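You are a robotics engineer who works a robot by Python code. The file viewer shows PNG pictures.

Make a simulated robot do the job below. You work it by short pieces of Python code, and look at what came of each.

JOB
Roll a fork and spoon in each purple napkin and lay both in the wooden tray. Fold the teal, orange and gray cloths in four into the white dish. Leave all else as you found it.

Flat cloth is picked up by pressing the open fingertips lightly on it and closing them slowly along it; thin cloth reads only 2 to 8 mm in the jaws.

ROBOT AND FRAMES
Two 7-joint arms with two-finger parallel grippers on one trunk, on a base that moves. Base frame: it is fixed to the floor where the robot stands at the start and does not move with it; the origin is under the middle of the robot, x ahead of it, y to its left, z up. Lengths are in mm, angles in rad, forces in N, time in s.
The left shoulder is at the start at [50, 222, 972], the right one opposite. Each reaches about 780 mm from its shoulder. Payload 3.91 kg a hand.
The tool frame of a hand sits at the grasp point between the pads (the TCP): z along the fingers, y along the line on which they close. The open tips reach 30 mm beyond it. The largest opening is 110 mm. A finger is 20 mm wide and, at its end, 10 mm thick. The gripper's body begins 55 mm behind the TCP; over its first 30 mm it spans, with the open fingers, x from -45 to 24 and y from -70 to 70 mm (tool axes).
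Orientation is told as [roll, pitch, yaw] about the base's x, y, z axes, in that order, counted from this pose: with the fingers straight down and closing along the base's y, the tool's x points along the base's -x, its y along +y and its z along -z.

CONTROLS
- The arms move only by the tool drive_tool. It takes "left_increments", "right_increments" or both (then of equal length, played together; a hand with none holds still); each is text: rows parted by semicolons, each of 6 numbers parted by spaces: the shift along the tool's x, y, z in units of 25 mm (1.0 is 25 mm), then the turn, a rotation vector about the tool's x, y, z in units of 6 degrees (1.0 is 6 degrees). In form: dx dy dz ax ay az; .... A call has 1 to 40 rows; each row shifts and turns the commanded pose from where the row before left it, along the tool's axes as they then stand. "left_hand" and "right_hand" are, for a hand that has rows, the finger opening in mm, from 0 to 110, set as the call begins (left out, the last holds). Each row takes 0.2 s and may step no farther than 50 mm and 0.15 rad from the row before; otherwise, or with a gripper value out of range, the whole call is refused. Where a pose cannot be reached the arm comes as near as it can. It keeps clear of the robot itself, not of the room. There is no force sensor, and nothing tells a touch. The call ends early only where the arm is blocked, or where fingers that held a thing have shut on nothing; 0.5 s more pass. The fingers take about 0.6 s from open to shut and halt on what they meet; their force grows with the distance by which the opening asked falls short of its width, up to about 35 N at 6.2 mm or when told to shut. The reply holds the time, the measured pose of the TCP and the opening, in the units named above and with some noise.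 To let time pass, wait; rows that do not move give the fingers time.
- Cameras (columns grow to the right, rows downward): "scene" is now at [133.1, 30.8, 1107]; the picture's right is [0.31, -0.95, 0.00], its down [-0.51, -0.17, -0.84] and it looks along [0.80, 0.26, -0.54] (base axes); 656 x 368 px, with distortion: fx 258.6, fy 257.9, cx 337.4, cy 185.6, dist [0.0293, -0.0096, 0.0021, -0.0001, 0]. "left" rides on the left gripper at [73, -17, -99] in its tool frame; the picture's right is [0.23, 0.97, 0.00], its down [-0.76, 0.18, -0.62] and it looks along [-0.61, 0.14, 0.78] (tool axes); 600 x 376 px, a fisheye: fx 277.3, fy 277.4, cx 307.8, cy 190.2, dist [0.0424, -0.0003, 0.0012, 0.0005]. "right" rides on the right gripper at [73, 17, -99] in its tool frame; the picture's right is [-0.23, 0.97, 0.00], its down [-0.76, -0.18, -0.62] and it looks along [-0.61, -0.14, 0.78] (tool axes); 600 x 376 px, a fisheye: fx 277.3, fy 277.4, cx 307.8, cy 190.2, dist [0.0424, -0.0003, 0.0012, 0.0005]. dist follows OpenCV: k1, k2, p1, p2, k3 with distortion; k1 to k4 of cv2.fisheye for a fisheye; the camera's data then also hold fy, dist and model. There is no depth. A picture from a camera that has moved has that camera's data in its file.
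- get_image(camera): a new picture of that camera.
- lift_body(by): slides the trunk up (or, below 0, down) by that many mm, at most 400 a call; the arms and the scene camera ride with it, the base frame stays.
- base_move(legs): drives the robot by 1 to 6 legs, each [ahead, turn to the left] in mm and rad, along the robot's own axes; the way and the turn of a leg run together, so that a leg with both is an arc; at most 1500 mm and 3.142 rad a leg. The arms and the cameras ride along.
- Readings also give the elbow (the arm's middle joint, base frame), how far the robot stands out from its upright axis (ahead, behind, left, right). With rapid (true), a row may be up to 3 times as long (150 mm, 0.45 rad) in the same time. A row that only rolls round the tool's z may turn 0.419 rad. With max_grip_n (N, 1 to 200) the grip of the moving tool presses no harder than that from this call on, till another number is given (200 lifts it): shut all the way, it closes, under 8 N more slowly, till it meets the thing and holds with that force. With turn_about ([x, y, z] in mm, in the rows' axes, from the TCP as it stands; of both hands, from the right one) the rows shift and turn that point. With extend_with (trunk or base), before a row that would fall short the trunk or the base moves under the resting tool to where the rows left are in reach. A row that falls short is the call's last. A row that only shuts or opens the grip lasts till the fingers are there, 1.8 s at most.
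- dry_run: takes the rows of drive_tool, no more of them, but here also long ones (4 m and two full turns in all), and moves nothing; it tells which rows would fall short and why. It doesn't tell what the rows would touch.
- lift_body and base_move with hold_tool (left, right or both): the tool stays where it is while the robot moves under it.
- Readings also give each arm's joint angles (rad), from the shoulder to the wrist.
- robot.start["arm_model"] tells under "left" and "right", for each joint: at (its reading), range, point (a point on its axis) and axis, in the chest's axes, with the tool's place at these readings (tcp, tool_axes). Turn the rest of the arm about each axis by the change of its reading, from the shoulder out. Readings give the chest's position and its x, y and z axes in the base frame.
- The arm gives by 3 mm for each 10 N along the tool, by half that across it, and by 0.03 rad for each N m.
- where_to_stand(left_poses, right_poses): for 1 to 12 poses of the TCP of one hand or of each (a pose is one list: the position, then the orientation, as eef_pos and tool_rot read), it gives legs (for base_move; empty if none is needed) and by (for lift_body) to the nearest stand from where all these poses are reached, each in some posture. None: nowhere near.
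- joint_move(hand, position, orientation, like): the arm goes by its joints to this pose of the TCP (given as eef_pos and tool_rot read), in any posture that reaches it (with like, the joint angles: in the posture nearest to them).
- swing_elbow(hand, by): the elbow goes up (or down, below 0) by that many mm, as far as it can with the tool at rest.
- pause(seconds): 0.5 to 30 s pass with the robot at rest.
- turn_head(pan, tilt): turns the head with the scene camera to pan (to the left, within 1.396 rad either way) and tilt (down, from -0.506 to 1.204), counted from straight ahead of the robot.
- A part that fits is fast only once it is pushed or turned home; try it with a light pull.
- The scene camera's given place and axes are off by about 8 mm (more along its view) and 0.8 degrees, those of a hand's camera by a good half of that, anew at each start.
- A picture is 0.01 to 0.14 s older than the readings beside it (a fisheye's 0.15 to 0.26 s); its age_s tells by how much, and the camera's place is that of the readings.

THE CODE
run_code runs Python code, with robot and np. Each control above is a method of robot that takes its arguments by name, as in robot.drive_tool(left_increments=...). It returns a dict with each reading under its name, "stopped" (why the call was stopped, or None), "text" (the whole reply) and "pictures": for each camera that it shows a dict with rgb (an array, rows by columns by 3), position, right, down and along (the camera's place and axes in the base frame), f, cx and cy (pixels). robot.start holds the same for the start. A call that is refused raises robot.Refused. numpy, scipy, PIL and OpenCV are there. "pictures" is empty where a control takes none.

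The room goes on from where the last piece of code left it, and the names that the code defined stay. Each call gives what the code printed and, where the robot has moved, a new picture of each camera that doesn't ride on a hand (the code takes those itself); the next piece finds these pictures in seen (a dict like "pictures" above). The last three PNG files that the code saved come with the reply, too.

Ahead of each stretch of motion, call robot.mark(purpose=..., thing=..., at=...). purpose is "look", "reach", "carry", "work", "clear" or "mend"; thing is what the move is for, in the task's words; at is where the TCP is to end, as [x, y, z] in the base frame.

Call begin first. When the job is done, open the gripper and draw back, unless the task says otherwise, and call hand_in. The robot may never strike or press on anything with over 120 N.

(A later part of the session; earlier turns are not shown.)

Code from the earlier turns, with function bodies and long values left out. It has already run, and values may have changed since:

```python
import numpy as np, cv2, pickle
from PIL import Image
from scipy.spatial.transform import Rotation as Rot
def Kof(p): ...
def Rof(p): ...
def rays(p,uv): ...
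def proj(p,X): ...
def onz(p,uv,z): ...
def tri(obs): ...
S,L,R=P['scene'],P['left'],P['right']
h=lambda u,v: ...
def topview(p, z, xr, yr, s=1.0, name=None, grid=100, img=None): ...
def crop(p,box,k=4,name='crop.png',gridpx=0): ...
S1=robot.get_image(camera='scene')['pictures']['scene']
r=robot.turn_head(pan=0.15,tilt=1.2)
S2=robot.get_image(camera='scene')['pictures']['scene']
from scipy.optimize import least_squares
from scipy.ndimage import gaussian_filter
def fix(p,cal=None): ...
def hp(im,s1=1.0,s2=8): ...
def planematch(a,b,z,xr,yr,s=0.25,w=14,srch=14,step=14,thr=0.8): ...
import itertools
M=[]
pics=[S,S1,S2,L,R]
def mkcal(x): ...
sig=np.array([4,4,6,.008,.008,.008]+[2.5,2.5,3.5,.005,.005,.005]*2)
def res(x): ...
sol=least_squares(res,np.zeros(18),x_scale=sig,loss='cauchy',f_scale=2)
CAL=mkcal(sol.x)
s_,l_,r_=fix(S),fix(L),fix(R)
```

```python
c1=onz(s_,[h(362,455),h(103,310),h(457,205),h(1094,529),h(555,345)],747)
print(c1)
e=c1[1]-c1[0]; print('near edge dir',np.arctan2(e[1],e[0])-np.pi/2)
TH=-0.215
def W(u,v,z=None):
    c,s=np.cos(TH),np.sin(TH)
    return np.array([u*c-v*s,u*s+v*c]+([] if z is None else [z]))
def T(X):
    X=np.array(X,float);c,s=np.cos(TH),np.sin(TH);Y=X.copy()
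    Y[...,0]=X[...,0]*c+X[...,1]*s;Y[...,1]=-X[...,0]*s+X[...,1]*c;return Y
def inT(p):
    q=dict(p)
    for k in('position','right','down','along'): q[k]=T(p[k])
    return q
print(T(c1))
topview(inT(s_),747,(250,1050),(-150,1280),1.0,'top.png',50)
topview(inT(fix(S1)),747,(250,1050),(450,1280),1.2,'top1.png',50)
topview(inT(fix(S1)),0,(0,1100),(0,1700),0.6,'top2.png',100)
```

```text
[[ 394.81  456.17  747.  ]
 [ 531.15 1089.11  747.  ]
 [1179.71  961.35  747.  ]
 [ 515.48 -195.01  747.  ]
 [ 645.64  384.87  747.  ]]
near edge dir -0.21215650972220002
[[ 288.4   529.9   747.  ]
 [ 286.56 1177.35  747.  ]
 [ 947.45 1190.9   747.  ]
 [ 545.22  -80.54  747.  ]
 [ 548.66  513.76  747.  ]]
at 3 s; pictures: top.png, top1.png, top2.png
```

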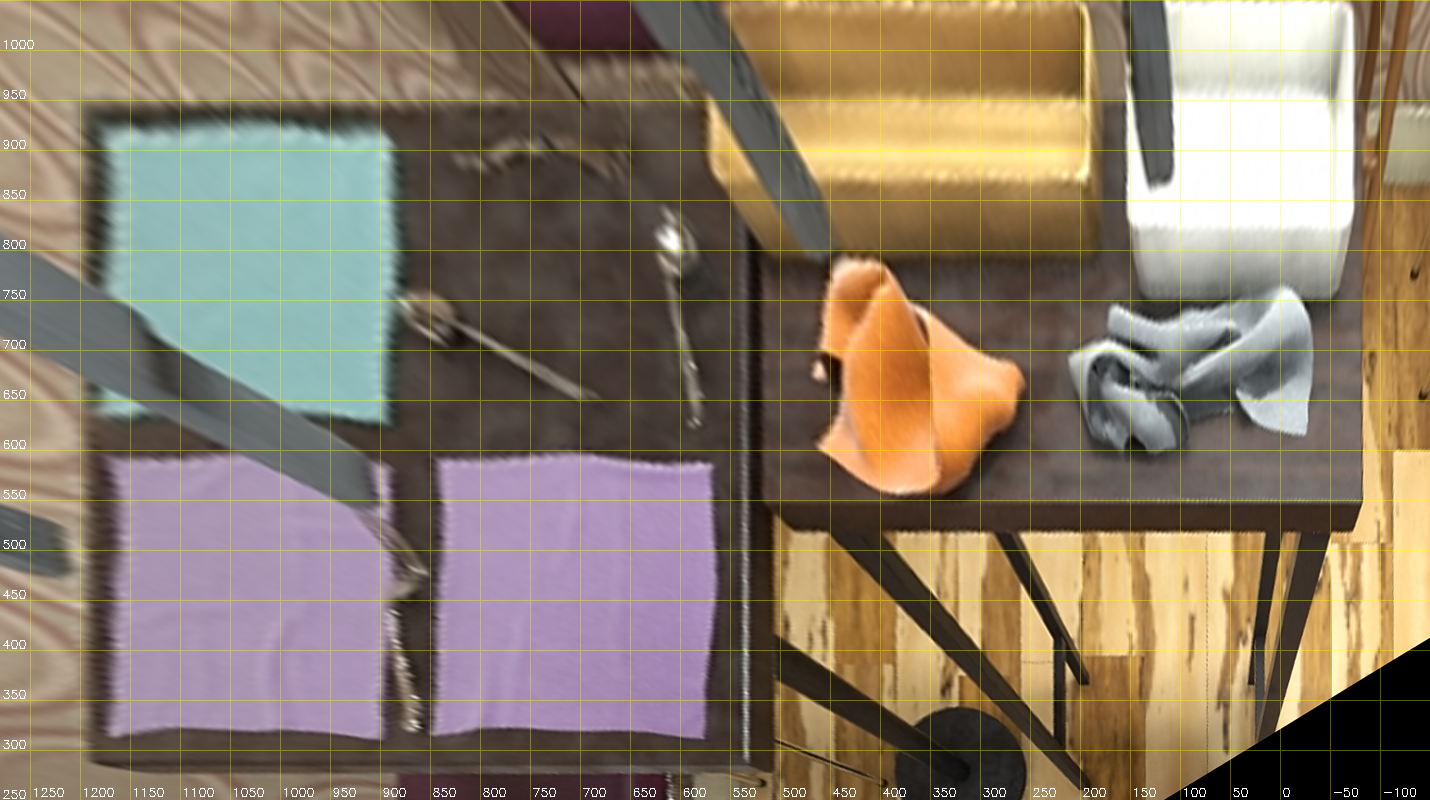

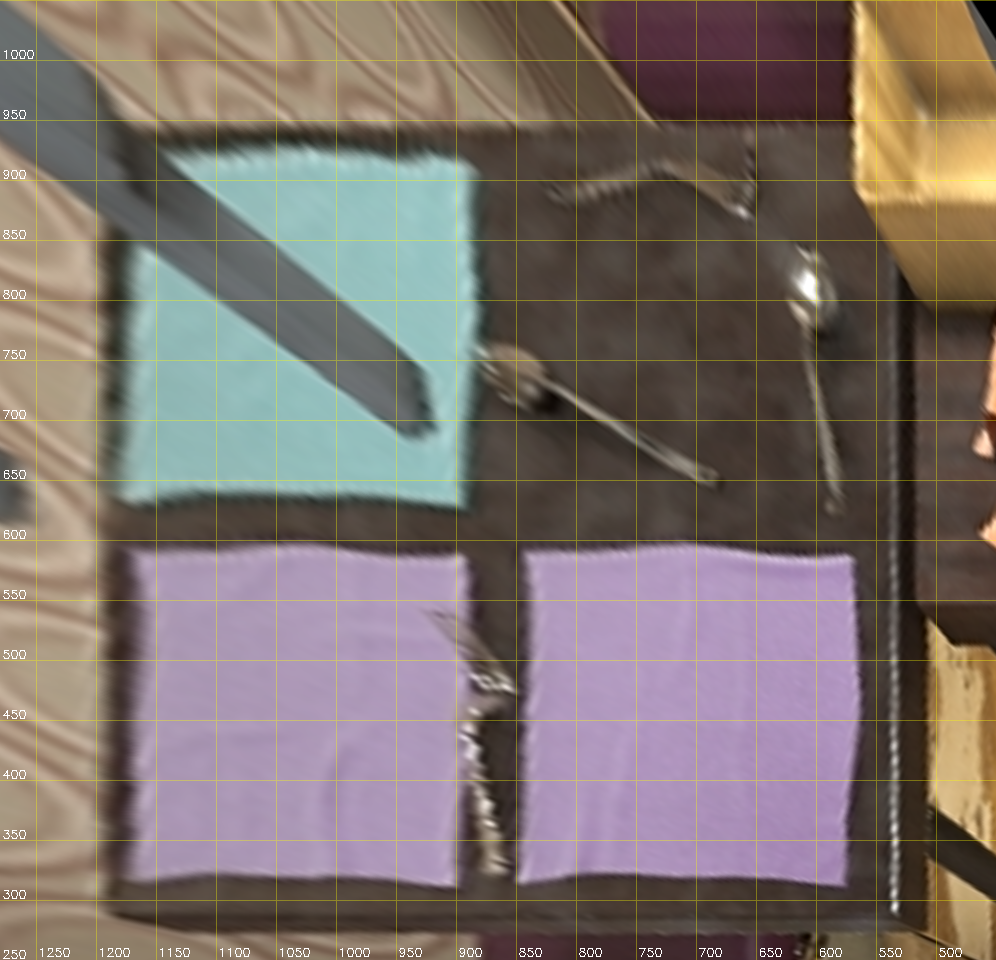

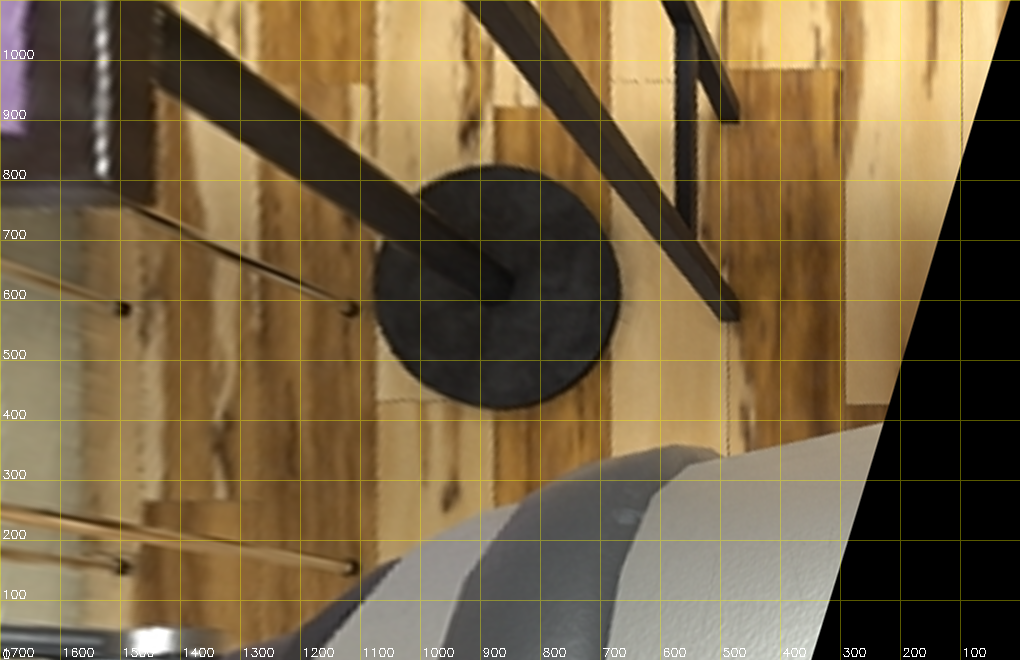

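```python
from scipy.spatial.transform import Slerp
from scipy.interpolate import PchipInterpolator
R00=np.diag([-1.,1,-1]); RT=Rot.from_euler('z',TH).as_matrix()
def Rw(rpy): return Rot.from_euler('xyz',rpy).as_matrix()@R00
def ori(yaw=0,tilt=0,az=0):
    # table frame: yaw about vertical (deg); fingers then lean by tilt (deg) so that tips point toward azimuth az (deg)
    a=np.radians(az); ax=np.array([np.sin(a),-np.cos(a),0])
    return Rot.from_rotvec(ax*np.radians(tilt)).as_matrix()@Rot.from_euler('z',np.radians(yaw)).as_matrix()@R00
def rpy_of(Rt): return Rot.from_matrix(RT@Rt@R00).as_euler('xyz')
ST={'r':None}; CMD={}
def meas(hd,r=None):
    r=r or ST['r']
    return T(r[hd+'_eef_pos']), RT.T@Rw(r[hd+'_tool_rot'])
def sync(r=None,hands=('left','right')):
    if r: ST['r']=r
    for hd in hands: CMD[hd]=meas(hd)
def status(r=None):
    r=r or ST['r']
    for hd in('left','right'):
        p,Rm=meas(hd,r); e=Rot.from_matrix(Rm@CMD[hd][1].T).as_rotvec()
        print(hd,'T',p.round(1),'err',(p-CMD[hd][0]).round(1),np.degrees(e).round(1),'open',r[hd+'_opening'],'q',np.round(r[hd+'_joint angles'],2),'elb',T(r[hd+'_elbow']).round())
    b=r['robot x, y, heading']; print('t',r['t'],'base T',T(np.array(b[:2])).round(1),round(np.degrees(b[2]-TH),1),'chest z',r['chest position'][2],'stopped',r['stopped'])
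def sample(start,wps,s,smooth):
    Ps=np.array([start[0]]+[w[0] for w in wps],float); Rs=[start[1]]
    for w in wps: Rs.append(Rs[-1] if w[1] is None else w[1])
    return Ps,Rot.from_matrix(np.array(Rs))
def plan(paths,step=40,rstep=0.13,smooth=True,ease=True):
    # paths: {hand:[(pos,R or None),...]} equal waypoint counts
    D={hd:sample(CMD[hd],w,0,0) for hd,w in paths.items()}
    n=len(next(iter(paths.values())))
    seg=np.full(n,1e-3); steps=np.broadcast_to(np.array(step,float),(n,))
    for Ps,Rs in D.values():
        d=np.linalg.norm(np.diff(Ps,axis=0),axis=1)/steps
        a=(Rs[1:]*Rs[:-1].inv()).magnitude()/rstep
        seg=np.maximum(seg,np.maximum(d,a))
    tk=np.r_[0,np.cumsum(seg)]
    N=max(1,int(np.ceil(tk[-1]-1e-6)))
    while True:
        if ease and N>=3:
            wts=np.r_[0.5,np.ones(N-1),0.5]
        else: wts=np.ones(N)
        ts=np.cumsum(wts)/wts.sum()*tk[-1]; ts=np.minimum(ts,tk[-1])
        out={};ok=True
        for hd,(Ps,Rs) in D.items():
            pp=PchipInterpolator(tk,Ps)(ts) if (smooth and n>1) else np.stack([np.interp(ts,tk,Ps[:,i]) for i in range(3)],1)
            rr=Slerp(tk,Rs)(ts).as_matrix()
            out[hd]=list(zip(pp,rr))
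            p0,r0=CMD[hd]
            for p1,r1 in out[hd]:
                if np.linalg.norm(p1-p0)>49.5 or Rot.from_matrix(r0.T@r1).magnitude()>0.148: ok=False
                p0,r0=p1,r1
        if ok: return out
        N+=1
def rows_of(start,poses):
    p0,r0=start;rows=[]
    for p1,r1 in poses:
        d=r0.T@(p1-p0)/25; a=Rot.from_matrix(r0.T@r1).as_rotvec()/np.radians(6)
        rows.append(' '.join(f'{x:.4f}' for x in np.r_[d,a])); p0,r0=p1,r1
    return '; '.join(rows)
def run(pl,lh=None,rh=None,dry=False,quiet=False,**kw):
    N=len(next(iter(pl.values()))); i=0
    if dry:
        a={hd+'_increments':rows_of(CMD[hd],ps[:40]) for hd,ps in pl.items()}
        r=robot.dry_run(**a); print('rows',N,r['text'][:700]); return r
    while i<N:
        a={hd+'_increments':rows_of(CMD[hd],ps[i:i+40]) for hd,ps in pl.items()}
        if lh is not None and 'left' in pl: a['left_hand']=lh
        if rh is not None and 'right' in pl: a['right_hand']=rh
        r=robot.drive_tool(**a,**kw); ST['r']=r
        for hd,ps in pl.items(): CMD[hd]=ps[min(i+40,N)-1]
        i+=40
        if r['stopped']:
            print('STOPPED',r['text']); status(); sync(hands=list(pl)); raise RuntimeError('stopped')
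    if not quiet: status()
    return r
def go(left=None,right=None,lh=None,rh=None,step=40,rstep=0.13,smooth=True,ease=True,dry=False,quiet=False,**kw):
    paths={k:[(np.array(w[0],float),w[1]) for w in v] for k,v in(('left',left),('right',right)) if v}
    return run(plan(paths,step,rstep,smooth,ease),lh,rh,dry,quiet,**kw)
def grip(lh=None,rh=None,n=1,quiet=False,**kw):
    pl={hd:[CMD[hd]]*n for hd,o in(('left',lh),('right',rh)) if o is not None}
    return run(pl,lh,rh,False,quiet,**kw)
def mark(purpose,thing,at): robot.mark(purpose=purpose,thing=thing,at=[float(x) for x in W(*at)])
LOG=[]
def pic(c,save=True,k=2):
    r=robot.get_image(camera=c); p=r['pictures'][c]; p['cam']=c; p['state']={k_:v for k_,v in r.items() if k_ not in('pictures','text')}
    LOG.append(p)
    if save:
        im=Image.fromarray(p['rgb']); im.resize((im.width*k,im.height*k),Image.LANCZOS).save(c+'.png')
    return inT(fix(p))
def refit(q): return inT(fix(q['raw']))
sync(r); status()
# chair back top
q=inT(fix(S1)); v=rays(q,[h(553,62)])[0]; print('chair top',q['position']+v*(1125-q['position'][1])/v[1])
go(right=[((400,-60,1030),ori(95))],dry=True)
```

```text
left T [276.  446.1 994.4] err [0. 0. 0.] [0. 0. 0.] open 110.1 q [-0.17  2.14  0.47  1.73  2.17 -1.71  0.39] elb [  -6.  478. 1134.]
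right T [ 377.   144.8 1004.9] err [0. 0. 0.] [0. 0. 0.] open 110.1 q [ 2.21  0.   -1.67  1.23 -0.94  1.7  -1.9 ] elb [ 328. -136. 1147.]
t 3.1 base T [ 1.  -1.2] 12.5 chest z 971.8 stopped None
chair top [ 153.77 1125.    856.09]
rows 13 right hand would fall short: row 11, 12, 13 (row 11: joint 6, 7 at its end (1 is at the shoulder); short by 13.0 mm and 0.087 rad; another posture of the arm reaches the last pose; with extend_with the robot looks for a place from which the rows are in reach)
at 3 s; pictures: scene
```

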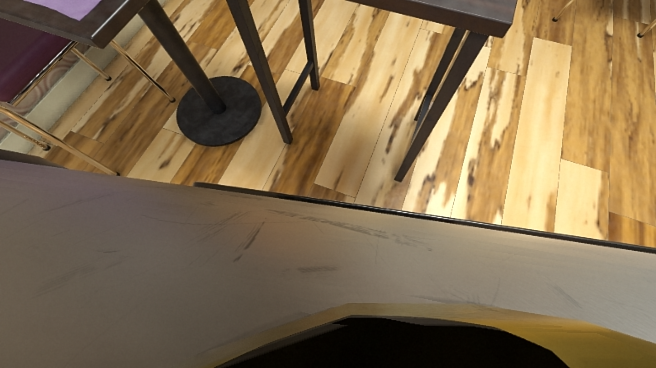

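```python
AM=robot.start['arm_model']
def fk(hd,q):
    m=AM[hd];Rm=np.eye(3);t=np.zeros(3);pts=[]
    for i in range(7):
        a=np.array(m['axis'][i]);a=a/np.linalg.norm(a);p=np.array(m['point'][i])
        pts.append(Rm@p+t)
        Ri=Rot.from_rotvec(a*(q[i]-m['at'][i])).as_matrix()
        t=Rm@(p-Ri@p)+t;Rm=Rm@Ri
    return Rm@np.array(m['tcp'])+t, Rm@np.array(m['tool_axes']).T, np.array(pts)
def ik(hd,p,Rm,q0,w=0.5,ez=None):
    rg=np.array(AM[hd]['range'])
    def f(q):
        a,b,pts=fk(hd,q)
        return np.r_[a-p,200*Rot.from_matrix(b.T@Rm).as_rotvec(),w*(q-q0),[] if ez is None else [0.1*(pts[3,2]-ez)]]
    s=least_squares(f,np.clip(q0,rg[:,0]+1e-3,rg[:,1]-1e-3),bounds=(rg[:,0],rg[:,1]))
    return s.x,np.linalg.norm(s.fun[:6]),fk(hd,s.x)[2][3]
qL=np.array(AM['left']['at']);qR=np.array(AM['right']['at'])
for hd,sg,q0 in(('right',-1,qR),('right',-1,np.array([.3,1.2,-.4,1.5,-1.2,1.5,-.5])),('left',1,qL)):
    for p in([400,130*sg,-280],[280,130*sg,-280],[560,130*sg,-280],[400,-150*sg,-280],[400,400*sg,-280]):
        for ez in(-100,20):
            q,e,el=ik(hd,np.array(p),ori(0),q0,ez=ez); print(hd,p,q.round(2),round(e,1),el.round())
    print()
```

```text
right [400, -130, -280] [ 1.14  0.66 -1.35  1.9  -1.91  1.63 -1.95] 0.0 [ 275. -390. -100.]
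right [400, -130, -280] [ 1.68  0.61 -2.02  1.9  -1.61  1.18 -1.87] 0.0 [ 303. -379.   20.]
right [280, -130, -280] [ 1.1   0.78 -1.47  2.35 -1.97  1.63 -1.6 ] 0.0 [ 252. -417. -100.]
right [280, -130, -280] [ 1.69  0.68 -2.08  2.35 -1.82  1.2  -1.46] 0.0 [ 291. -397.   20.]
right [560, -130, -280] [ 1.19  0.3  -1.16  1.06 -2.03  1.63 -2.48] 0.0 [ 322. -293. -100.]
right [560, -130, -280] [ 1.68  0.26 -2.15  1.06 -1.18  1.15 -2.46] 0.0 [ 341. -283.   20.]
right [400, 150, -280] [ 1.2  -0.26 -1.41  1.11 -2.01  1.63 -1.81] 0.0 [ 314. -125. -100.]
right [400, 150, -280] [ 1.68 -0.34 -2.06  1.11 -1.22  1.16 -1.79] 0.0 [ 324. -106.   20.]
right [400, -400, -280] [ 0.52  1.17 -0.57  1.77 -1.91  1.63 -2.75] 0.0 [ 127. -493. -100.]
right [400, -400, -280] [ 1.88  1.27 -2.25  1.77 -1.55  1.18 -2.68] 0.0 [ 153. -501.   20.]

right [400, -130, -280] [ 1.13  0.66 -1.35  1.9  -1.91  1.63 -1.95] 0.0 [ 275. -390. -100.]
right [400, -130, -280] [ 1.68  0.61 -2.01  1.9  -1.61  1.18 -1.87] 0.0 [ 303. -379.   20.]
right [280, -130, -280] [ 1.1   0.78 -1.47  2.35 -1.97  1.63 -1.6 ] 0.0 [ 252. -417. -100.]
right [280, -130, -280] [ 1.69  0.68 -2.08  2.35 -1.82  1.2  -1.46] 0.0 [ 291. -397.   20.]
right [560, -130, -280] [ 1.19  0.3  -1.15  1.06 -2.03  1.64 -2.48] 0.0 [ 322. -293. -100.]
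right [560, -130, -280] [ 1.67  0.26 -2.15  1.06 -1.19  1.16 -2.46] 0.0 [ 341. -283.   19.]
right [400, 150, -280] [ 1.2  -0.26 -1.41  1.11 -2.01  1.64 -1.81] 0.0 [ 314. -125. -100.]
right [400, 150, -280] [ 1.68 -0.34 -2.06  1.11 -1.23  1.16 -1.79] 0.0 [ 324. -106.   19.]
right [400, -400, -280] [ 0.52  1.17 -0.56  1.77 -1.91  1.63 -2.75] 0.0 [ 127. -493. -100.]
right [400, -400, -280] [ 1.87  1.27 -2.24  1.77 -1.55  1.18 -2.68] 0.0 [ 153. -502.   19.]

left [400, 130, -280] [-1.15  2.57  0.77  2.    1.69 -0.85  1.24] 26.6 [291. 373.  92.]
left [400, 130, -280] [-1.15  2.57  0.77  2.    1.69 -0.85  1.24] 26.6 [291. 373.  92.]
left [280, 130, -280] [-1.15  2.57  0.76  2.37  1.41 -0.89  1.7 ] 11.6 [291. 373.  91.]
left [280, 130, -280] [-1.15  2.57  0.76  2.37  1.41 -0.89  1.7 ] 11.6 [291. 373.  91.]
left [560, 130, -280] [-1.15  2.57  0.76  1.64  1.91 -0.75  0.83] 92.8 [291. 373.  91.]
left [560, 130, -280] [-1.15  2.57  0.76  1.64  1.91 -0.75  0.83] 92.8 [291. 373.  91.]
left [400, -150, -280] [-1.15  2.57  1.    2.15  1.63 -0.59  1.49] 222.3 [291. 370.  95.]
left [400, -150, -280] [-1.15  2.57  1.    2.15  1.63 -0.59  1.49] 222.3 [291. 370.  95.]
left [400, 400, -280] [-1.15  1.9   0.75  1.77  1.63 -1.13  0.46] 0.9 [156. 499.  31.]
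left [400, 400, -280] [-1.15  1.91  0.75  1.77  1.63 -1.13  0.46] 0.1 [157. 499.  32.]
at 3 s; pictures: none, as the robot has not moved
```

```python
rng=np.random.default_rng(0)
def allik(hd,p,Rm,ez,n=30):
    rg=np.array(AM[hd]['range']);out=[]
    for _ in range(n):
        q,e,el=ik(hd,np.array(p,float),Rm,rng.uniform(rg[:,0],rg[:,1]),w=0.01,ez=ez)
        if e<1 and abs(el[2]-ez)<10 and not any(np.abs(q-o[0]).max()<0.2 for o in out): out.append((q,el))
    return out
for hd,sg in(('left',1),('right',-1)):
    for q,el in allik(hd,[400,130*sg,-280],ori(-90*sg),-40): print(hd,'work',q.round(2),el.round())
    for q,el in allik(hd,[400,230*sg,20],ori(-80*sg),110): print(hd,'ready',q.round(2),el.round())
```

```text
left work [ 1.42  0.68 -1.69  1.9  -1.76  1.41  2.82] [291. 393. -40.]
left work [ 1.42  0.68 -1.69  1.9   1.39 -1.41 -0.32] [291. 393. -40.]
left ready [-1.01  2.27  1.54  1.74 -1.13  1.9   2.68] [225. 437. 110.]
left ready [ 2.13  0.87 -1.6   1.74  2.01 -1.9  -0.46] [225. 437. 110.]
left ready [ 2.13  0.87 -1.6   1.74 -1.13  1.9   2.68] [225. 437. 110.]
right work [ 1.42  0.68 -1.69  1.9  -1.76  1.41  2.82] [ 291. -393.  -40.]
right work [ 1.42  0.67 -1.69  1.9   1.39 -1.41 -0.32] [ 291. -393.  -40.]
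right ready [-1.01  2.27  1.54  1.74 -1.13  1.9   2.68] [ 225. -437.  110.]
right ready [ 2.13  0.87 -1.6   1.74 -1.13  1.9   2.68] [ 225. -437.  110.]
right ready [ 2.13  0.87 -1.6   1.74  2.01 -1.9  -0.46] [ 225. -437.  110.]
at 3 s; pictures: none, as the robot has not moved
```

```python
robot.mark(purpose="reach",thing="fork and spoon (ready posture)",at=[380,-210,1000])
r=robot.lift_body(by=90); sync(r)
for hd,p,yaw in(('right',[380,-210,1000],80),('left',[380,230,1000],0)):
    q,e,el=ik(hd,np.array(p)-[0,0,r['chest position'][2]],ori(yaw),np.array([1.8,0.8,-1.7,1.8,1.7,-1.7,0.3]),ez=60)
    print(hd,q,e,el)
    try:
        r=robot.joint_move(hand=hd,position=p,orientation=[0,0,float(np.radians(yaw))],like=[float(x) for x in q]); sync(r); status()
    except robot.Refused as ex: print('refused',ex)
a=pic('right')
```

```text
right [ 1.88  0.93 -1.49  1.98  1.87 -1.79 -0.31] 0.0010134065531212885 [ 233.87 -449.25   60.01]
left T [ 275.8  446.  1084.6] err [0. 0. 0.] [0. 0. 0.] open 110.1 q [-0.17  2.14  0.46  1.73  2.17 -1.71  0.39] elb [  -6.  478. 1224.]
right T [ 416.1 -124.3 1000. ] err [0. 0. 0.] [0. 0. 0.] open 110.1 q [ 1.9   0.94 -1.52  1.98  1.88 -1.78 -0.31] elb [ 323. -390. 1125.]
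t 9.6 base T [ 1.  -1.2] 12.5 chest z 1061.6 stopped None
left [ 1.91  0.99 -1.53  1.98  1.87 -1.79  1.03] 0.0013698223306429244 [219.62 460.15  60.04]
left T [ 321.9  305.6 1000.3] err [0. 0. 0.] [0. 0. 0.] open 110.1 q [ 1.85  0.99 -1.46  1.99  1.86 -1.82  1.04] elb [ 120.  497. 1114.]
right T [ 416.1 -124.2 1000.1] err [0. 0. 0.] [0. 0. 0.] open 110.1 q [ 1.89  0.94 -1.52  1.98  1.88 -1.78 -0.31] elb [ 323. -390. 1124.]
t 13.9 base T [ 1.  -1.2] 12.5 chest z 1062.1 stopped None
at 14 s; pictures: scene, right.png
```

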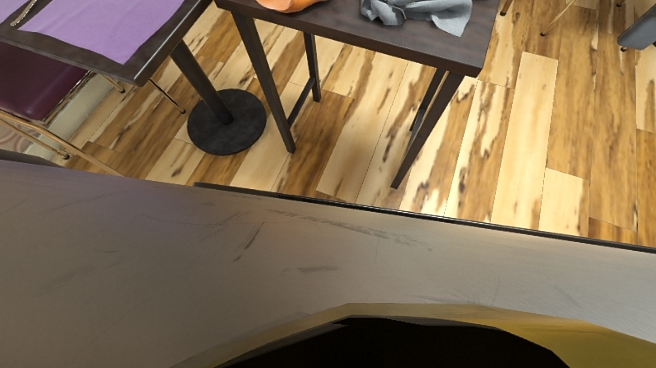

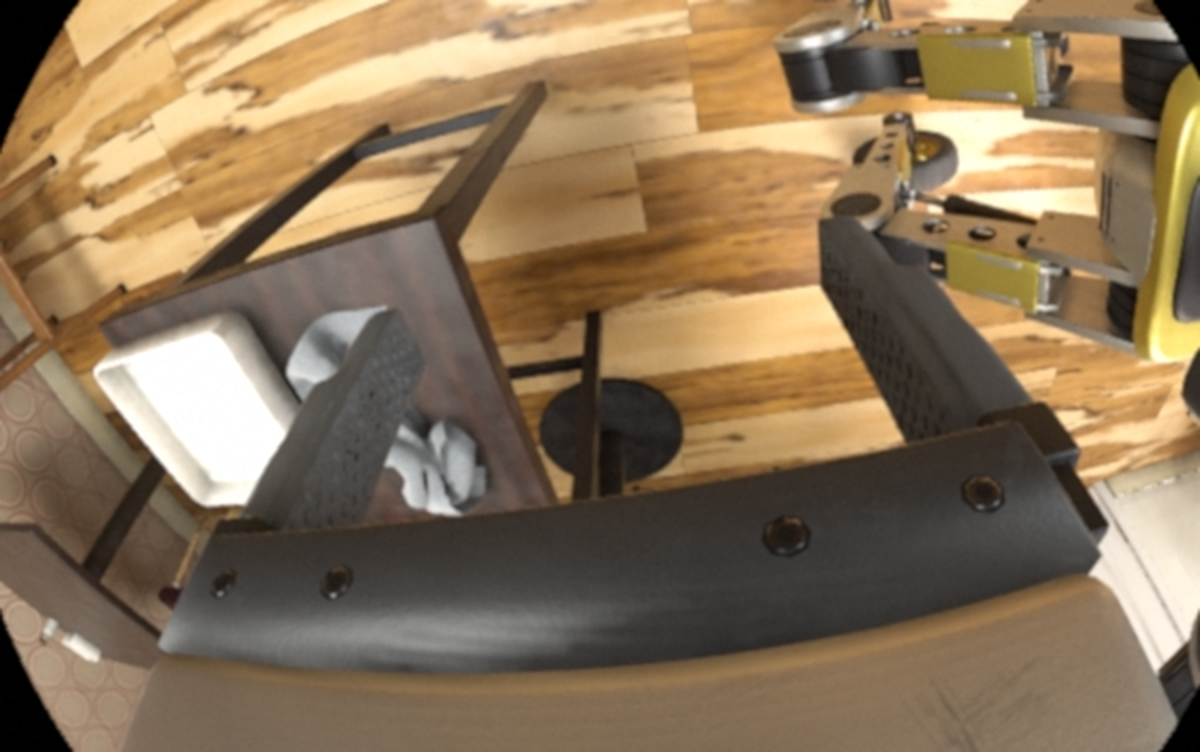

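```python
p=fix(a['raw'])
def onplane(p,uv,ax,val):
    v=rays(p,uv);t=(val-p['position'][ax])/v[:,ax];return p['position']+v*t[:,None]
print('cam',p['position'])
print('left wheel floor',onz(p,[h(905,160),h(957,160),h(855,160)],80))
for nm,uv in(('torso L bottom',(1140,350)),('torso R bottom',(1165,90)),('hipbox',(1100,240)),('hipbox',(1098,135)),('hip L',(1110,310)),('hip R',(1125,60))):
    print(nm,onplane(p,[h(*uv)],0,110),onplane(p,[h(*uv)],0,70))
for y in(-100,-140,-180): print('R knee',onplane(p,[h(778,45)],1,y),'L knee',onplane(p,[h(822,205)],1,-y))
b=pic('left')
```

```text
cam [ 349.71 -277.43 1093.73]
left wheel floor [[ -67.76  190.     80.  ]
 [-184.94  222.93   80.  ]
 [  36.48  158.57   80.  ]]
torso L bottom [[110.   -20.43 888.75]] [[ 70.    22.46 854.55]]
torso R bottom [[ 110.   -179.6   880.96]] [[  70.   -163.27  845.46]]
hipbox [[110.   -70.36 836.04]] [[ 70.   -35.8  793.04]]
hipbox [[ 110.   -138.15  829.23]] [[  70.   -114.9   785.09]]
hip L [[110.   -27.56 854.48]] [[ 70.    14.13 814.55]]
hip R [[ 110.   -187.85  852.24]] [[  70.   -172.9   811.95]]
R knee [[ 125.93 -100.     93.31]] L knee [[181.   100.   339.06]]
R knee [[ 176.38 -140.    318.84]] L knee [[163.12 140.   259.08]]
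R knee [[ 226.83 -180.    544.38]] L knee [[145.24 180.   179.1 ]]
at 14 s; pictures: left.png
```

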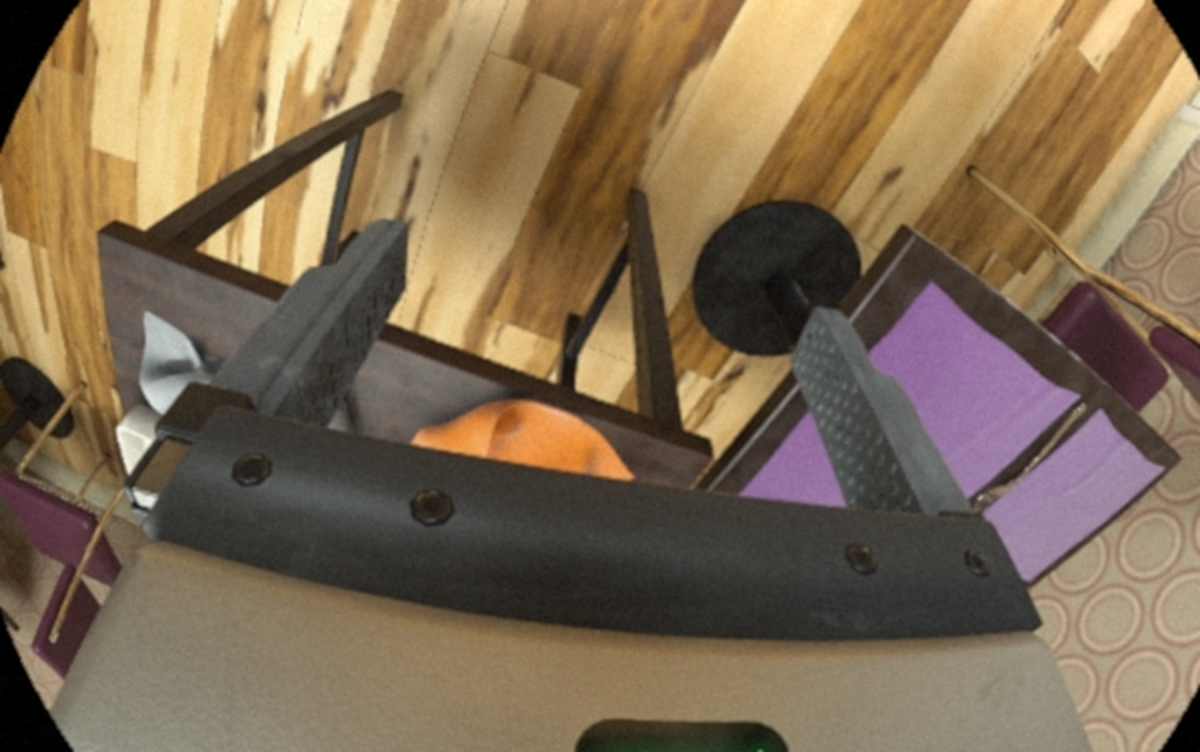

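```python
def base_now():
    b=ST['r']['robot x, y, heading']; return np.r_[T(np.array(b[:2])),b[2]-TH]
def simlegs(legs,b=None):
    b=base_now() if b is None else np.array(b,float)
    out=[]
    for d,a in legs:
        ch=d*(np.sinc(a/2/np.pi)); b=b+np.array([ch*np.cos(b[2]+a/2),ch*np.sin(b[2]+a/2),a]); out.append([round(b[0]),round(b[1]),round(np.degrees(b[2]),1)])
    return out
legs=[[0,float(np.radians(88)-base_now()[2])],[515,0],[260,float(np.radians(-33))]]
print(simlegs(legs))
mark('reach','far fork',(490,890,1000))
r=robot.base_move(legs=legs); sync(r); status(); print(r['text'][-300:])
r=robot.turn_head(pan=-0.7,tilt=0.68); sync(r)
s=pic('scene')
topview(s,748,(250,1000),(480,1250),1.3,'top.png',50)
```

```text
[[1, -1, np.float64(88.0)], [19, 513, np.float64(88.0)], [100, 757, np.float64(55.0)]]
left T [ 101.3 1202.6  999.9] err [0. 0. 0.] [0. 0. 0.] open 110.1 q [ 1.84  0.99 -1.46  1.98  1.86 -1.82  1.04] elb [-177. 1199. 1113.]
right T [ 467.2  959.1 1000.1] err [0. 0. 0.] [0. 0. 0.] open 110.1 q [ 1.89  0.93 -1.51  1.98  1.88 -1.78 -0.31] elb [ 585.  703. 1124.]
t 22.2 base T [ 84.  757.1] 56.1 chest z 1062.1 stopped None
62.0, 1124.0]
trunk travel left (down, up): [-304.0, 178.0]
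robot x, y, heading: [243.6, 721.7, 0.764]
stands out: [450.0, 290.0, 520.0, 510.0]
chest position: [241.9, 723.6, 1062.1]
chest axes: [[0.7189, 0.6951, 0.0001], [-0.6951, 0.7189, -0.0001], [-0.0001, 0.0, 1.0]]
head pan, tilt: [0.15, 1.201]
at 24 s; pictures: scene, scene.png, top.png
```

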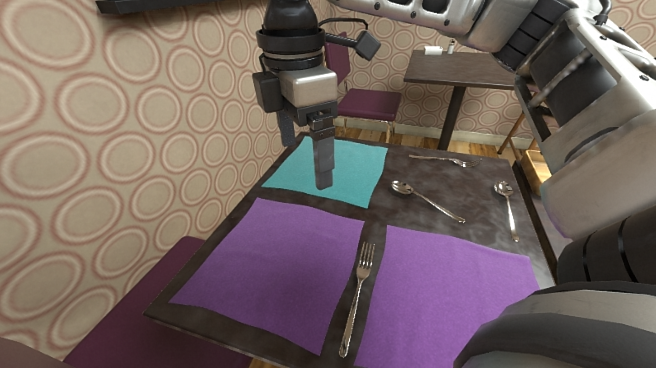

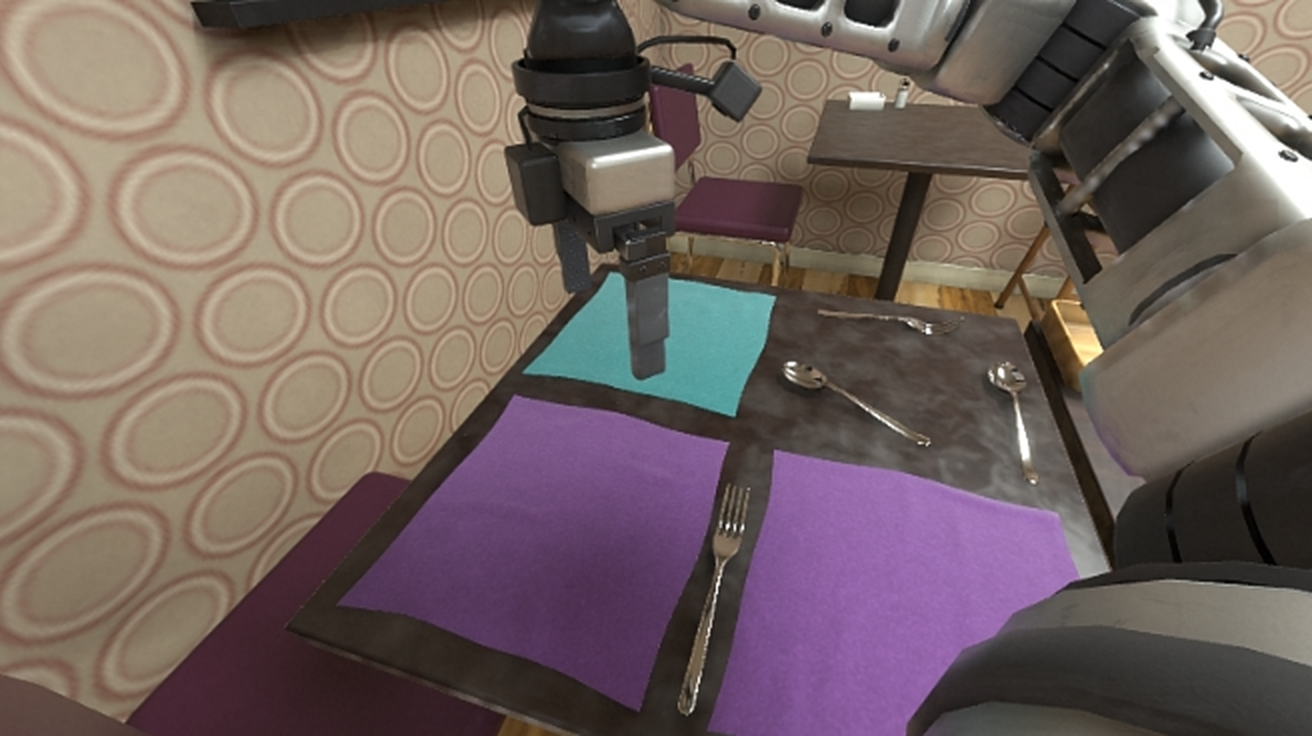

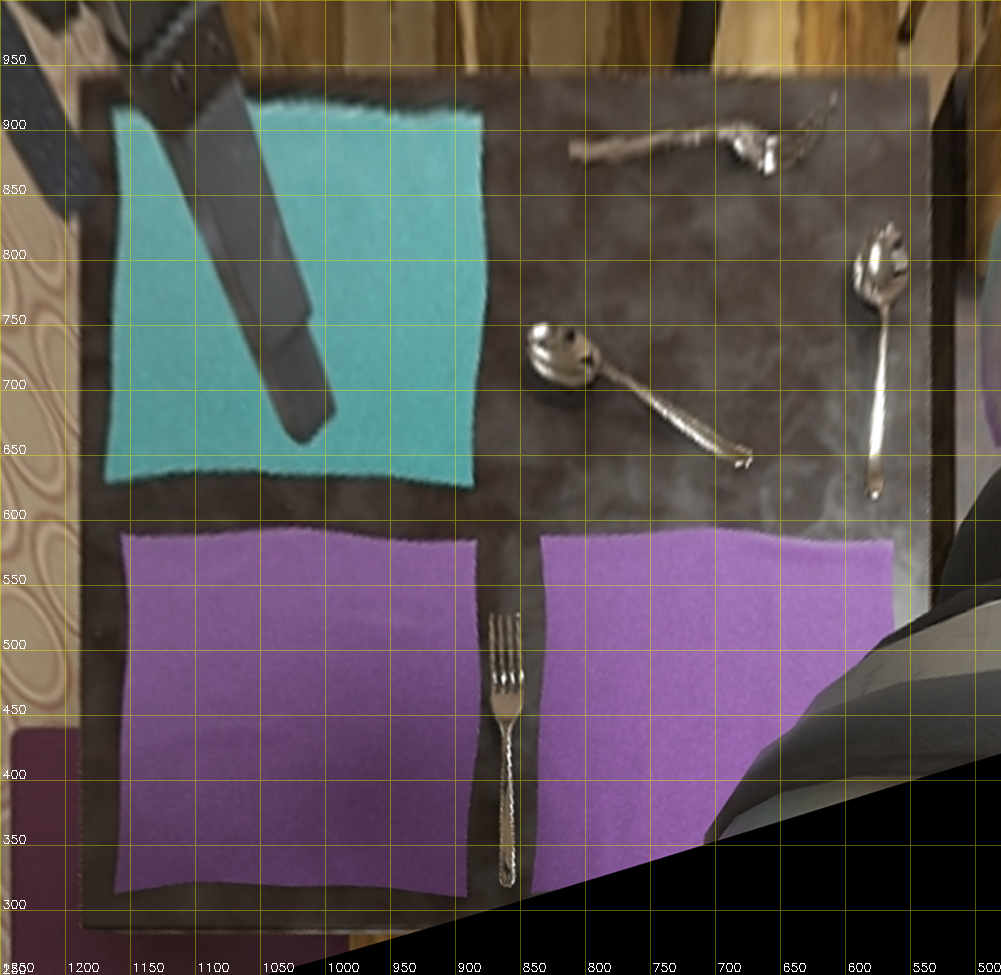

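```python
a2=pic('right'); b2=pic('left')
allp=[S,S1,S2,L,R,a['raw'],b['raw'],s['raw'],a2['raw'],b2['raw']]
def tmatch(pa,pb,z,box=((280,950),(525,1195)),s_=0.7,**k):
    return planematch(inT(fix(pa)),inT(fix(pb)),z,(box[0][0]-40,box[0][1]+40),(box[1][0]-40,box[1][1]+40),s=s_,**k)
M=[]
for (i,pa),(j,pb) in itertools.combinations(enumerate(allp),2):
    if i<7 and j<7:
        m=planematch(fix(pa),fix(pb),0,(250,1700),(-1200,1400),step=14,srch=5)
        if len(m)>5: M.append((pa,pb,np.array([x[0] for x in m]),np.array([x[1] for x in m]),0))
# cloth corners by hand-seeded subpixel search
CORN={'n1a':(313,578),'n1b':(584,565),'n1c':(588,835),'n1d':(313,842),'n2a':(310,892),'n2b':(584,885),'n2c':(589,1158),'n2d':(313,1163),'ta':(625,887),'tb':(912,880),'tc':(916,1164),'td':(628,1170)}
def cmask(im,kind):
    f=im.astype(np.float32)
    if kind=='purple': return (f[...,0]+f[...,2])/2-f[...,1]
    if kind=='teal': return (f[...,1]+f[...,2])/2-f[...,0]
tiles=[]
for i in(0,1,3,4,6,7,8,9):
    q=inT(fix(allp[i])); tiles.append(topview(q,748,(270,960),(520,1210),0.55,grid=100))
Image.fromarray(np.vstack([np.hstack(tiles[:4]),np.hstack(tiles[4:])])).save('top.png')
```

```text
at 24 s; pictures: right.png, left.png, top.png
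```

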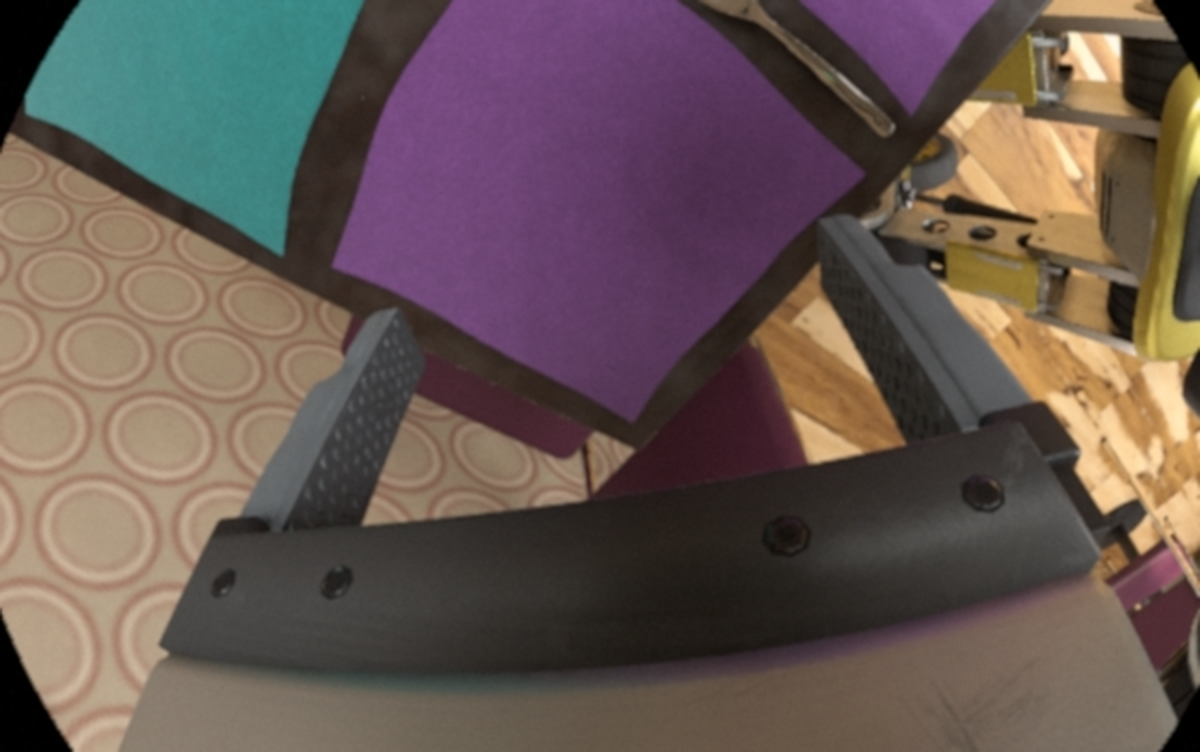

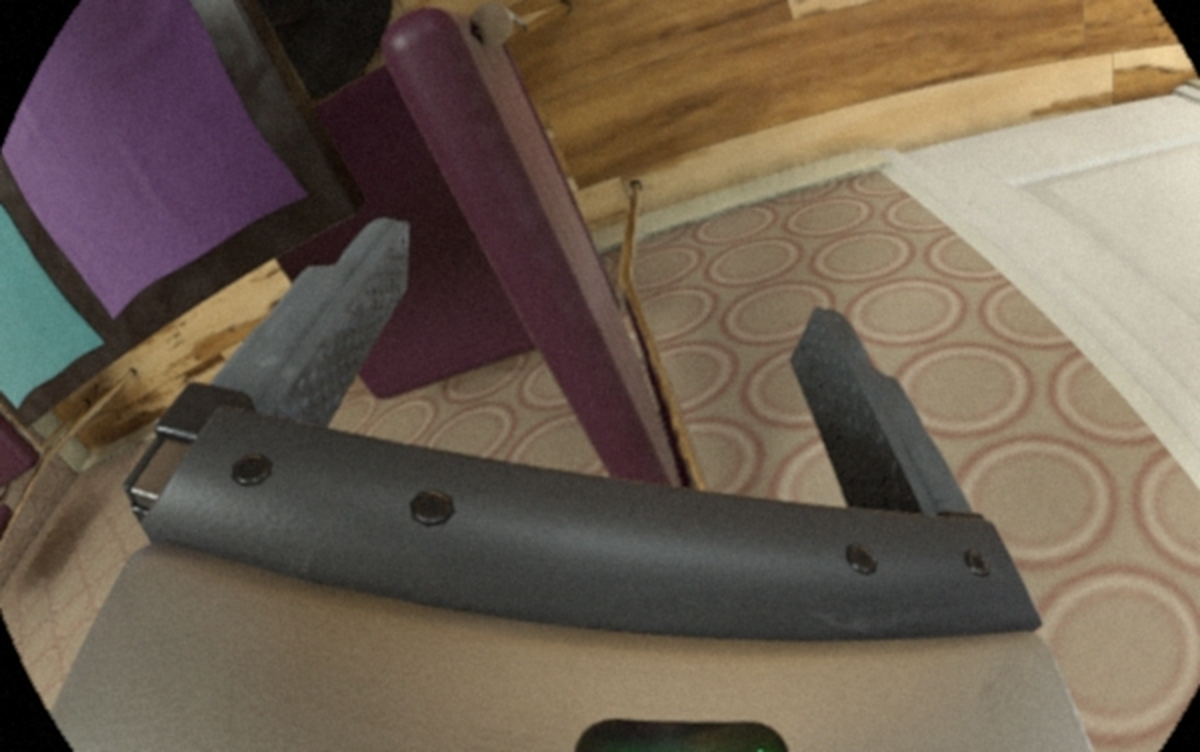

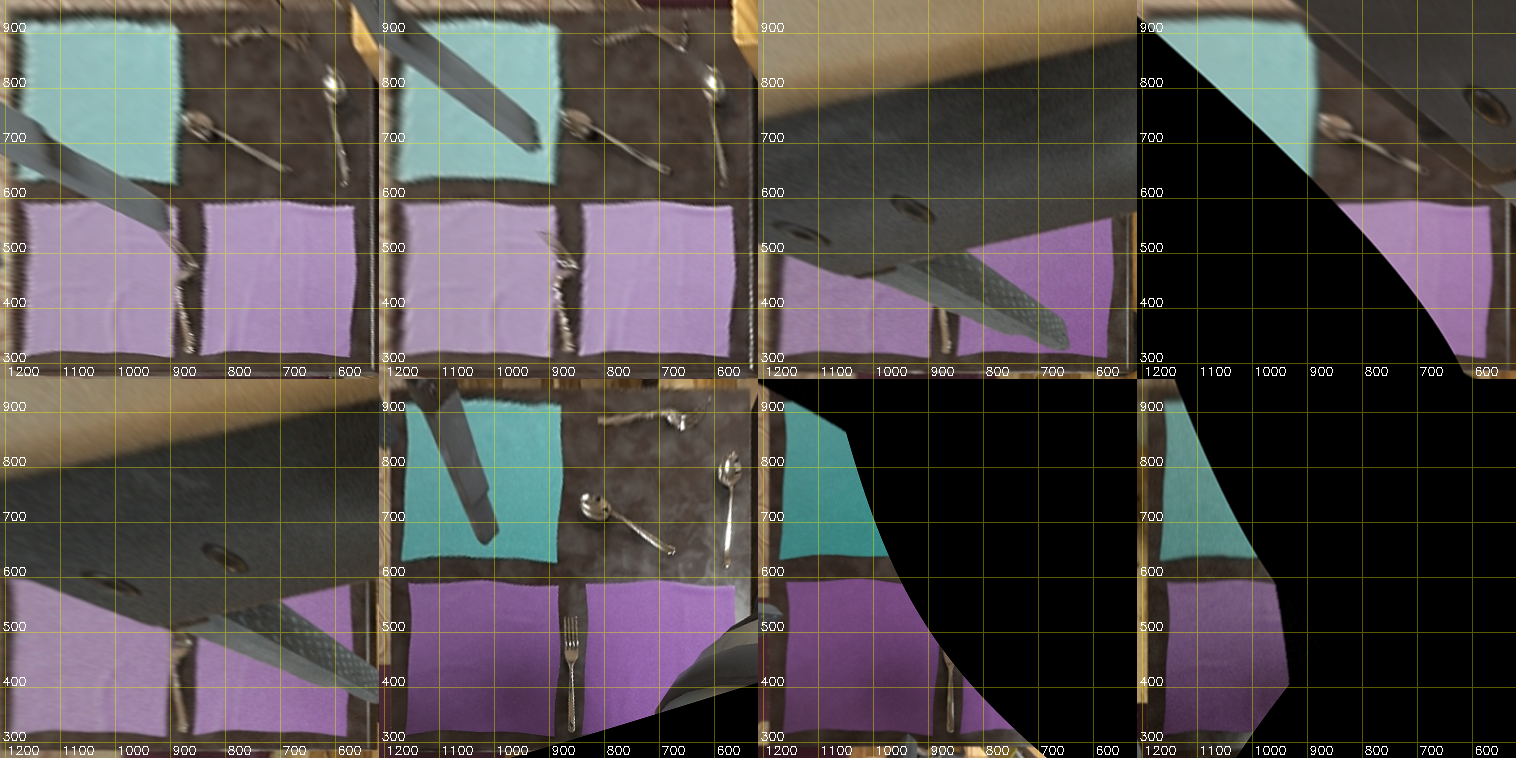

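```python
from scipy.ndimage import map_coordinates
def samp(q,X):
    uv=proj(q,X.reshape(-1,3)); H,Wd=q['rgb'].shape[:2]
    ok=(uv[:,0]>1)&(uv[:,0]<Wd-2)&(uv[:,1]>1)&(uv[:,1]<H-2)
    c=np.stack([map_coordinates(q['rgb'][...,k].astype(np.float32),[uv[:,1],uv[:,0]],order=1) for k in range(3)],1)
    return c.reshape(X.shape),ok.all()
def corner(q,c,su,sv,kind,z=749):
    c=np.array(c,float)
    for it,wd in enumerate((20,12)):
        lines=[]
        for ax,(sa,sb) in enumerate(((su,sv),(sv,su))):
            ds=np.arange(22 if it==0 else 10,50,3.);ts=np.arange(-wd,wd+.1,.5);es=[]
            for d in ds:
                X=np.zeros((len(ts),3));X[:,2]=z;X[:,ax]=c[ax]+sa*d;X[:,1-ax]=c[1-ax]+sb*ts
                col,ok=samp(q,X)
                if not ok: return None
                m=cmask(col,kind)
                if m[-3:].mean()-m[:3].mean()<15: return None
                g=(col-col[:3].mean(0))@(col[-3:].mean(0)-col[:3].mean(0)); g=g/g[-3:].mean()
                k=np.where(g<0.5)[0].max()
                if k>=len(ts)-1: return None
                es.append(ts[k]+.5*(0.5-g[k])/(g[k+1]-g[k]))
            pf=np.polyfit(ds,es,1)
            if np.std(es-np.polyval(pf,ds))>1.5: return None
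            lines.append(pf)
        # a=along u (signed), b=along v (signed): b=l0(a); a=l1(b)
        A=np.array([[-lines[0][0],1],[1,-lines[1][0]]]);ab=np.linalg.solve(A,[lines[0][1],lines[1][1]])
        c=c+ab*[su,sv]
    return c
SG={'a':(1,1),'b':(-1,1),'c':(-1,-1),'d':(1,-1)}
OBS=[]
for i,p in enumerate(allp):
    q=inT(fix(p));row=[]
    for k,c in CORN.items():
        cc=corner(q,np.array(c)+[0,4],*SG[k[-1]],'teal' if k[0]=='t' else 'purple')
        if cc is not None: OBS.append((i,k,proj(q,np.r_[cc,749])[0])); row.append((k,cc.round(1).tolist()))
    print(i,p['cam'],row)
keys=list(CORN)
def res2(x):
    cal=mkcal(x);z=x[18];C=x[19:43].reshape(12,2);db=x[43:46];o=[]
    for pa,pb,ua,ub,z0 in M:
        o.append((proj(fix(pb,cal),onz(fix(pa,cal),ua,z0))-ub).ravel()/0.5*min(1,np.sqrt(15/len(ua))))
    Q=[inT(fix(p,cal)) for p in allp]
    for i,k,uv in OBS:
        X=np.r_[C[keys.index(k)],z]
        if i>=7: X=X+np.r_[db[:2]+db[2]*np.array([-(X[1]-757),X[0]-84]),0]
        o.append((proj(Q[i],X)[0]-uv)/0.4)
    return np.concatenate(o+[x[:18]/sig,db/[2,2,.003]])
x0=np.r_[np.concatenate(list(CAL.values())),749,np.array(list(CORN.values())).ravel(),0,0,0]
sol=least_squares(res2,x0,x_scale=np.r_[sig,np.ones(27)*3,.003],loss='cauchy',f_scale=2)
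for k,v in mkcal(sol.x).items(): print(k,v[:3],np.degrees(v[3:]))
print('z',sol.x[18],'db',sol.x[43:45],np.degrees(sol.x[45])); print(dict(zip(keys,sol.x[19:43].reshape(12,2).round(1).tolist())))
n=len(OBS)*2; print(np.abs(sol.fun[-21-n:-21]*.4).mean(),np.abs(sol.fun[-21-n:-21]*.4).max())
cov=np.linalg.inv(sol.jac.T@sol.jac); print(np.sqrt(np.diag(cov))[:19])
```

```text
0 scene [('n1a', [309.0, 571.6]), ('n1b', [585.5, 566.6]), ('n1c', [587.6, 838.0]), ('n1d', [311.6, 843.2]), ('n2a', [308.2, 892.5]), ('ta', [623.9, 888.4]), ('tb', [915.4, 885.6]), ('tc', [918.1, 1170.5])]
1 scene [('n1a', [309.1, 572.1]), ('n1b', [584.2, 566.9]), ('n1c', [587.6, 837.3]), ('n2a', [308.2, 895.0]), ('ta', [624.2, 890.2]), ('tb', [911.4, 882.0]), ('td', [626.7, 1168.8])]
2 scene []
3 left [('n1a', [308.4, 574.2]), ('n1d', [311.4, 846.5]), ('n2a', [307.9, 895.3]), ('n2d', [312.2, 1169.4])]
4 right [('n1b', [584.8, 568.6])]
5 right []
6 left [('n1a', [308.9, 578.1]), ('n1b', [585.2, 573.1]), ('n1d', [311.9, 854.2]), ('n2a', [308.2, 906.4])]
7 scene [('n1b', [584.0, 563.3]), ('n1c', [586.2, 834.2]), ('n2a', [309.0, 891.1]), ('n2b', [583.6, 884.2]), ('n2c', [586.2, 1155.9]), ('n2d', [312.6, 1160.9]), ('ta', [624.2, 886.2]), ('tb', [912.5, 878.7])]
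8 right [('n1d', [314.9, 842.1]), ('n2c', [590.7, 1158.0]), ('n2d', [315.2, 1163.8])]
9 left [('n2c', [587.0, 1155.5]), ('n2d', [311.9, 1162.5]), ('td', [627.4, 1168.6])]
scene [-5.26  8.71  3.52] [ 0.5   0.74 -0.09]
left [1.5 3.9 3.3] [-0.37 -0.39 -0.19]
right [ 2.54 -1.49  3.94] [0.62 0.02 0.19]
z 748.9792711476938 db [ 1.36 -3.54] -0.1261476218691094
{'n1a': [310.1, 574.2], 'n1b': [584.9, 569.3], 'n1c': [587.6, 839.3], 'n1d': [312.5, 845.6], 'n2a': [308.9, 895.5], 'n2b': [584.4, 889.5], 'n2c': [586.8, 1162.4], 'n2d': [311.7, 1167.4], 'ta': [624.8, 891.6], 'tb': [912.9, 885.1], 'tc': [917.4, 1170.7], 'td': [626.5, 1175.0]}
0.2727619756119463 1.0959767616104727
[0.71 0.74 0.42 0.   0.   0.   0.92 0.89 0.66 0.   0.   0.   0.92 0.78 0.59 0.   0.   0.   0.81]
at 24 s; pictures: none, as the robot has not moved
```

```python
CAL=mkcal(sol.x); ZT=748.0
def tip(u,v,hgt,Rm):
    # TCP such that the middle of the fingertips is at (u,v,ZT+hgt)
    return (np.array([u,v,ZT+hgt])-30*Rm[:,2],Rm)
Rf=ori(90,8,0)
go(right=[tip(800,760,130,Rf),tip(875,715,70,Rf),tip(882,715,3,Rf)],dry=True)
mark('reach','far fork',tip(882,715,3,Rf)[0])
go(right=[tip(800,760,130,Rf),tip(872,715,70,Rf)],rh=36,step=45)
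a=pic('right')
topview(a,ZT+8,(800,960),(580,850),4,'top.png',20)
```

```text
rows 16 every row is in reach
left T [ 101.7 1203.1 1000. ] err [0.1 0.  0. ] [0. 0. 0.] open 110.1 q [ 1.83  0.99 -1.44  1.98  1.85 -1.83  1.04] elb [-176. 1200. 1112.]
right T [868.2 714.3 847.9] err [ 0.4 -0.7  0.2] [0.2 0.1 0.2] open 36.2 q [ 1.58  1.34 -1.7   0.86  1.59 -1.36 -1.06] elb [ 581.  593. 1061.]
t 26.7 base T [ 84.2 757.4] 56.1 chest z 1062.8 stopped None
at 27 s; pictures: scene, right.png, top.png
```

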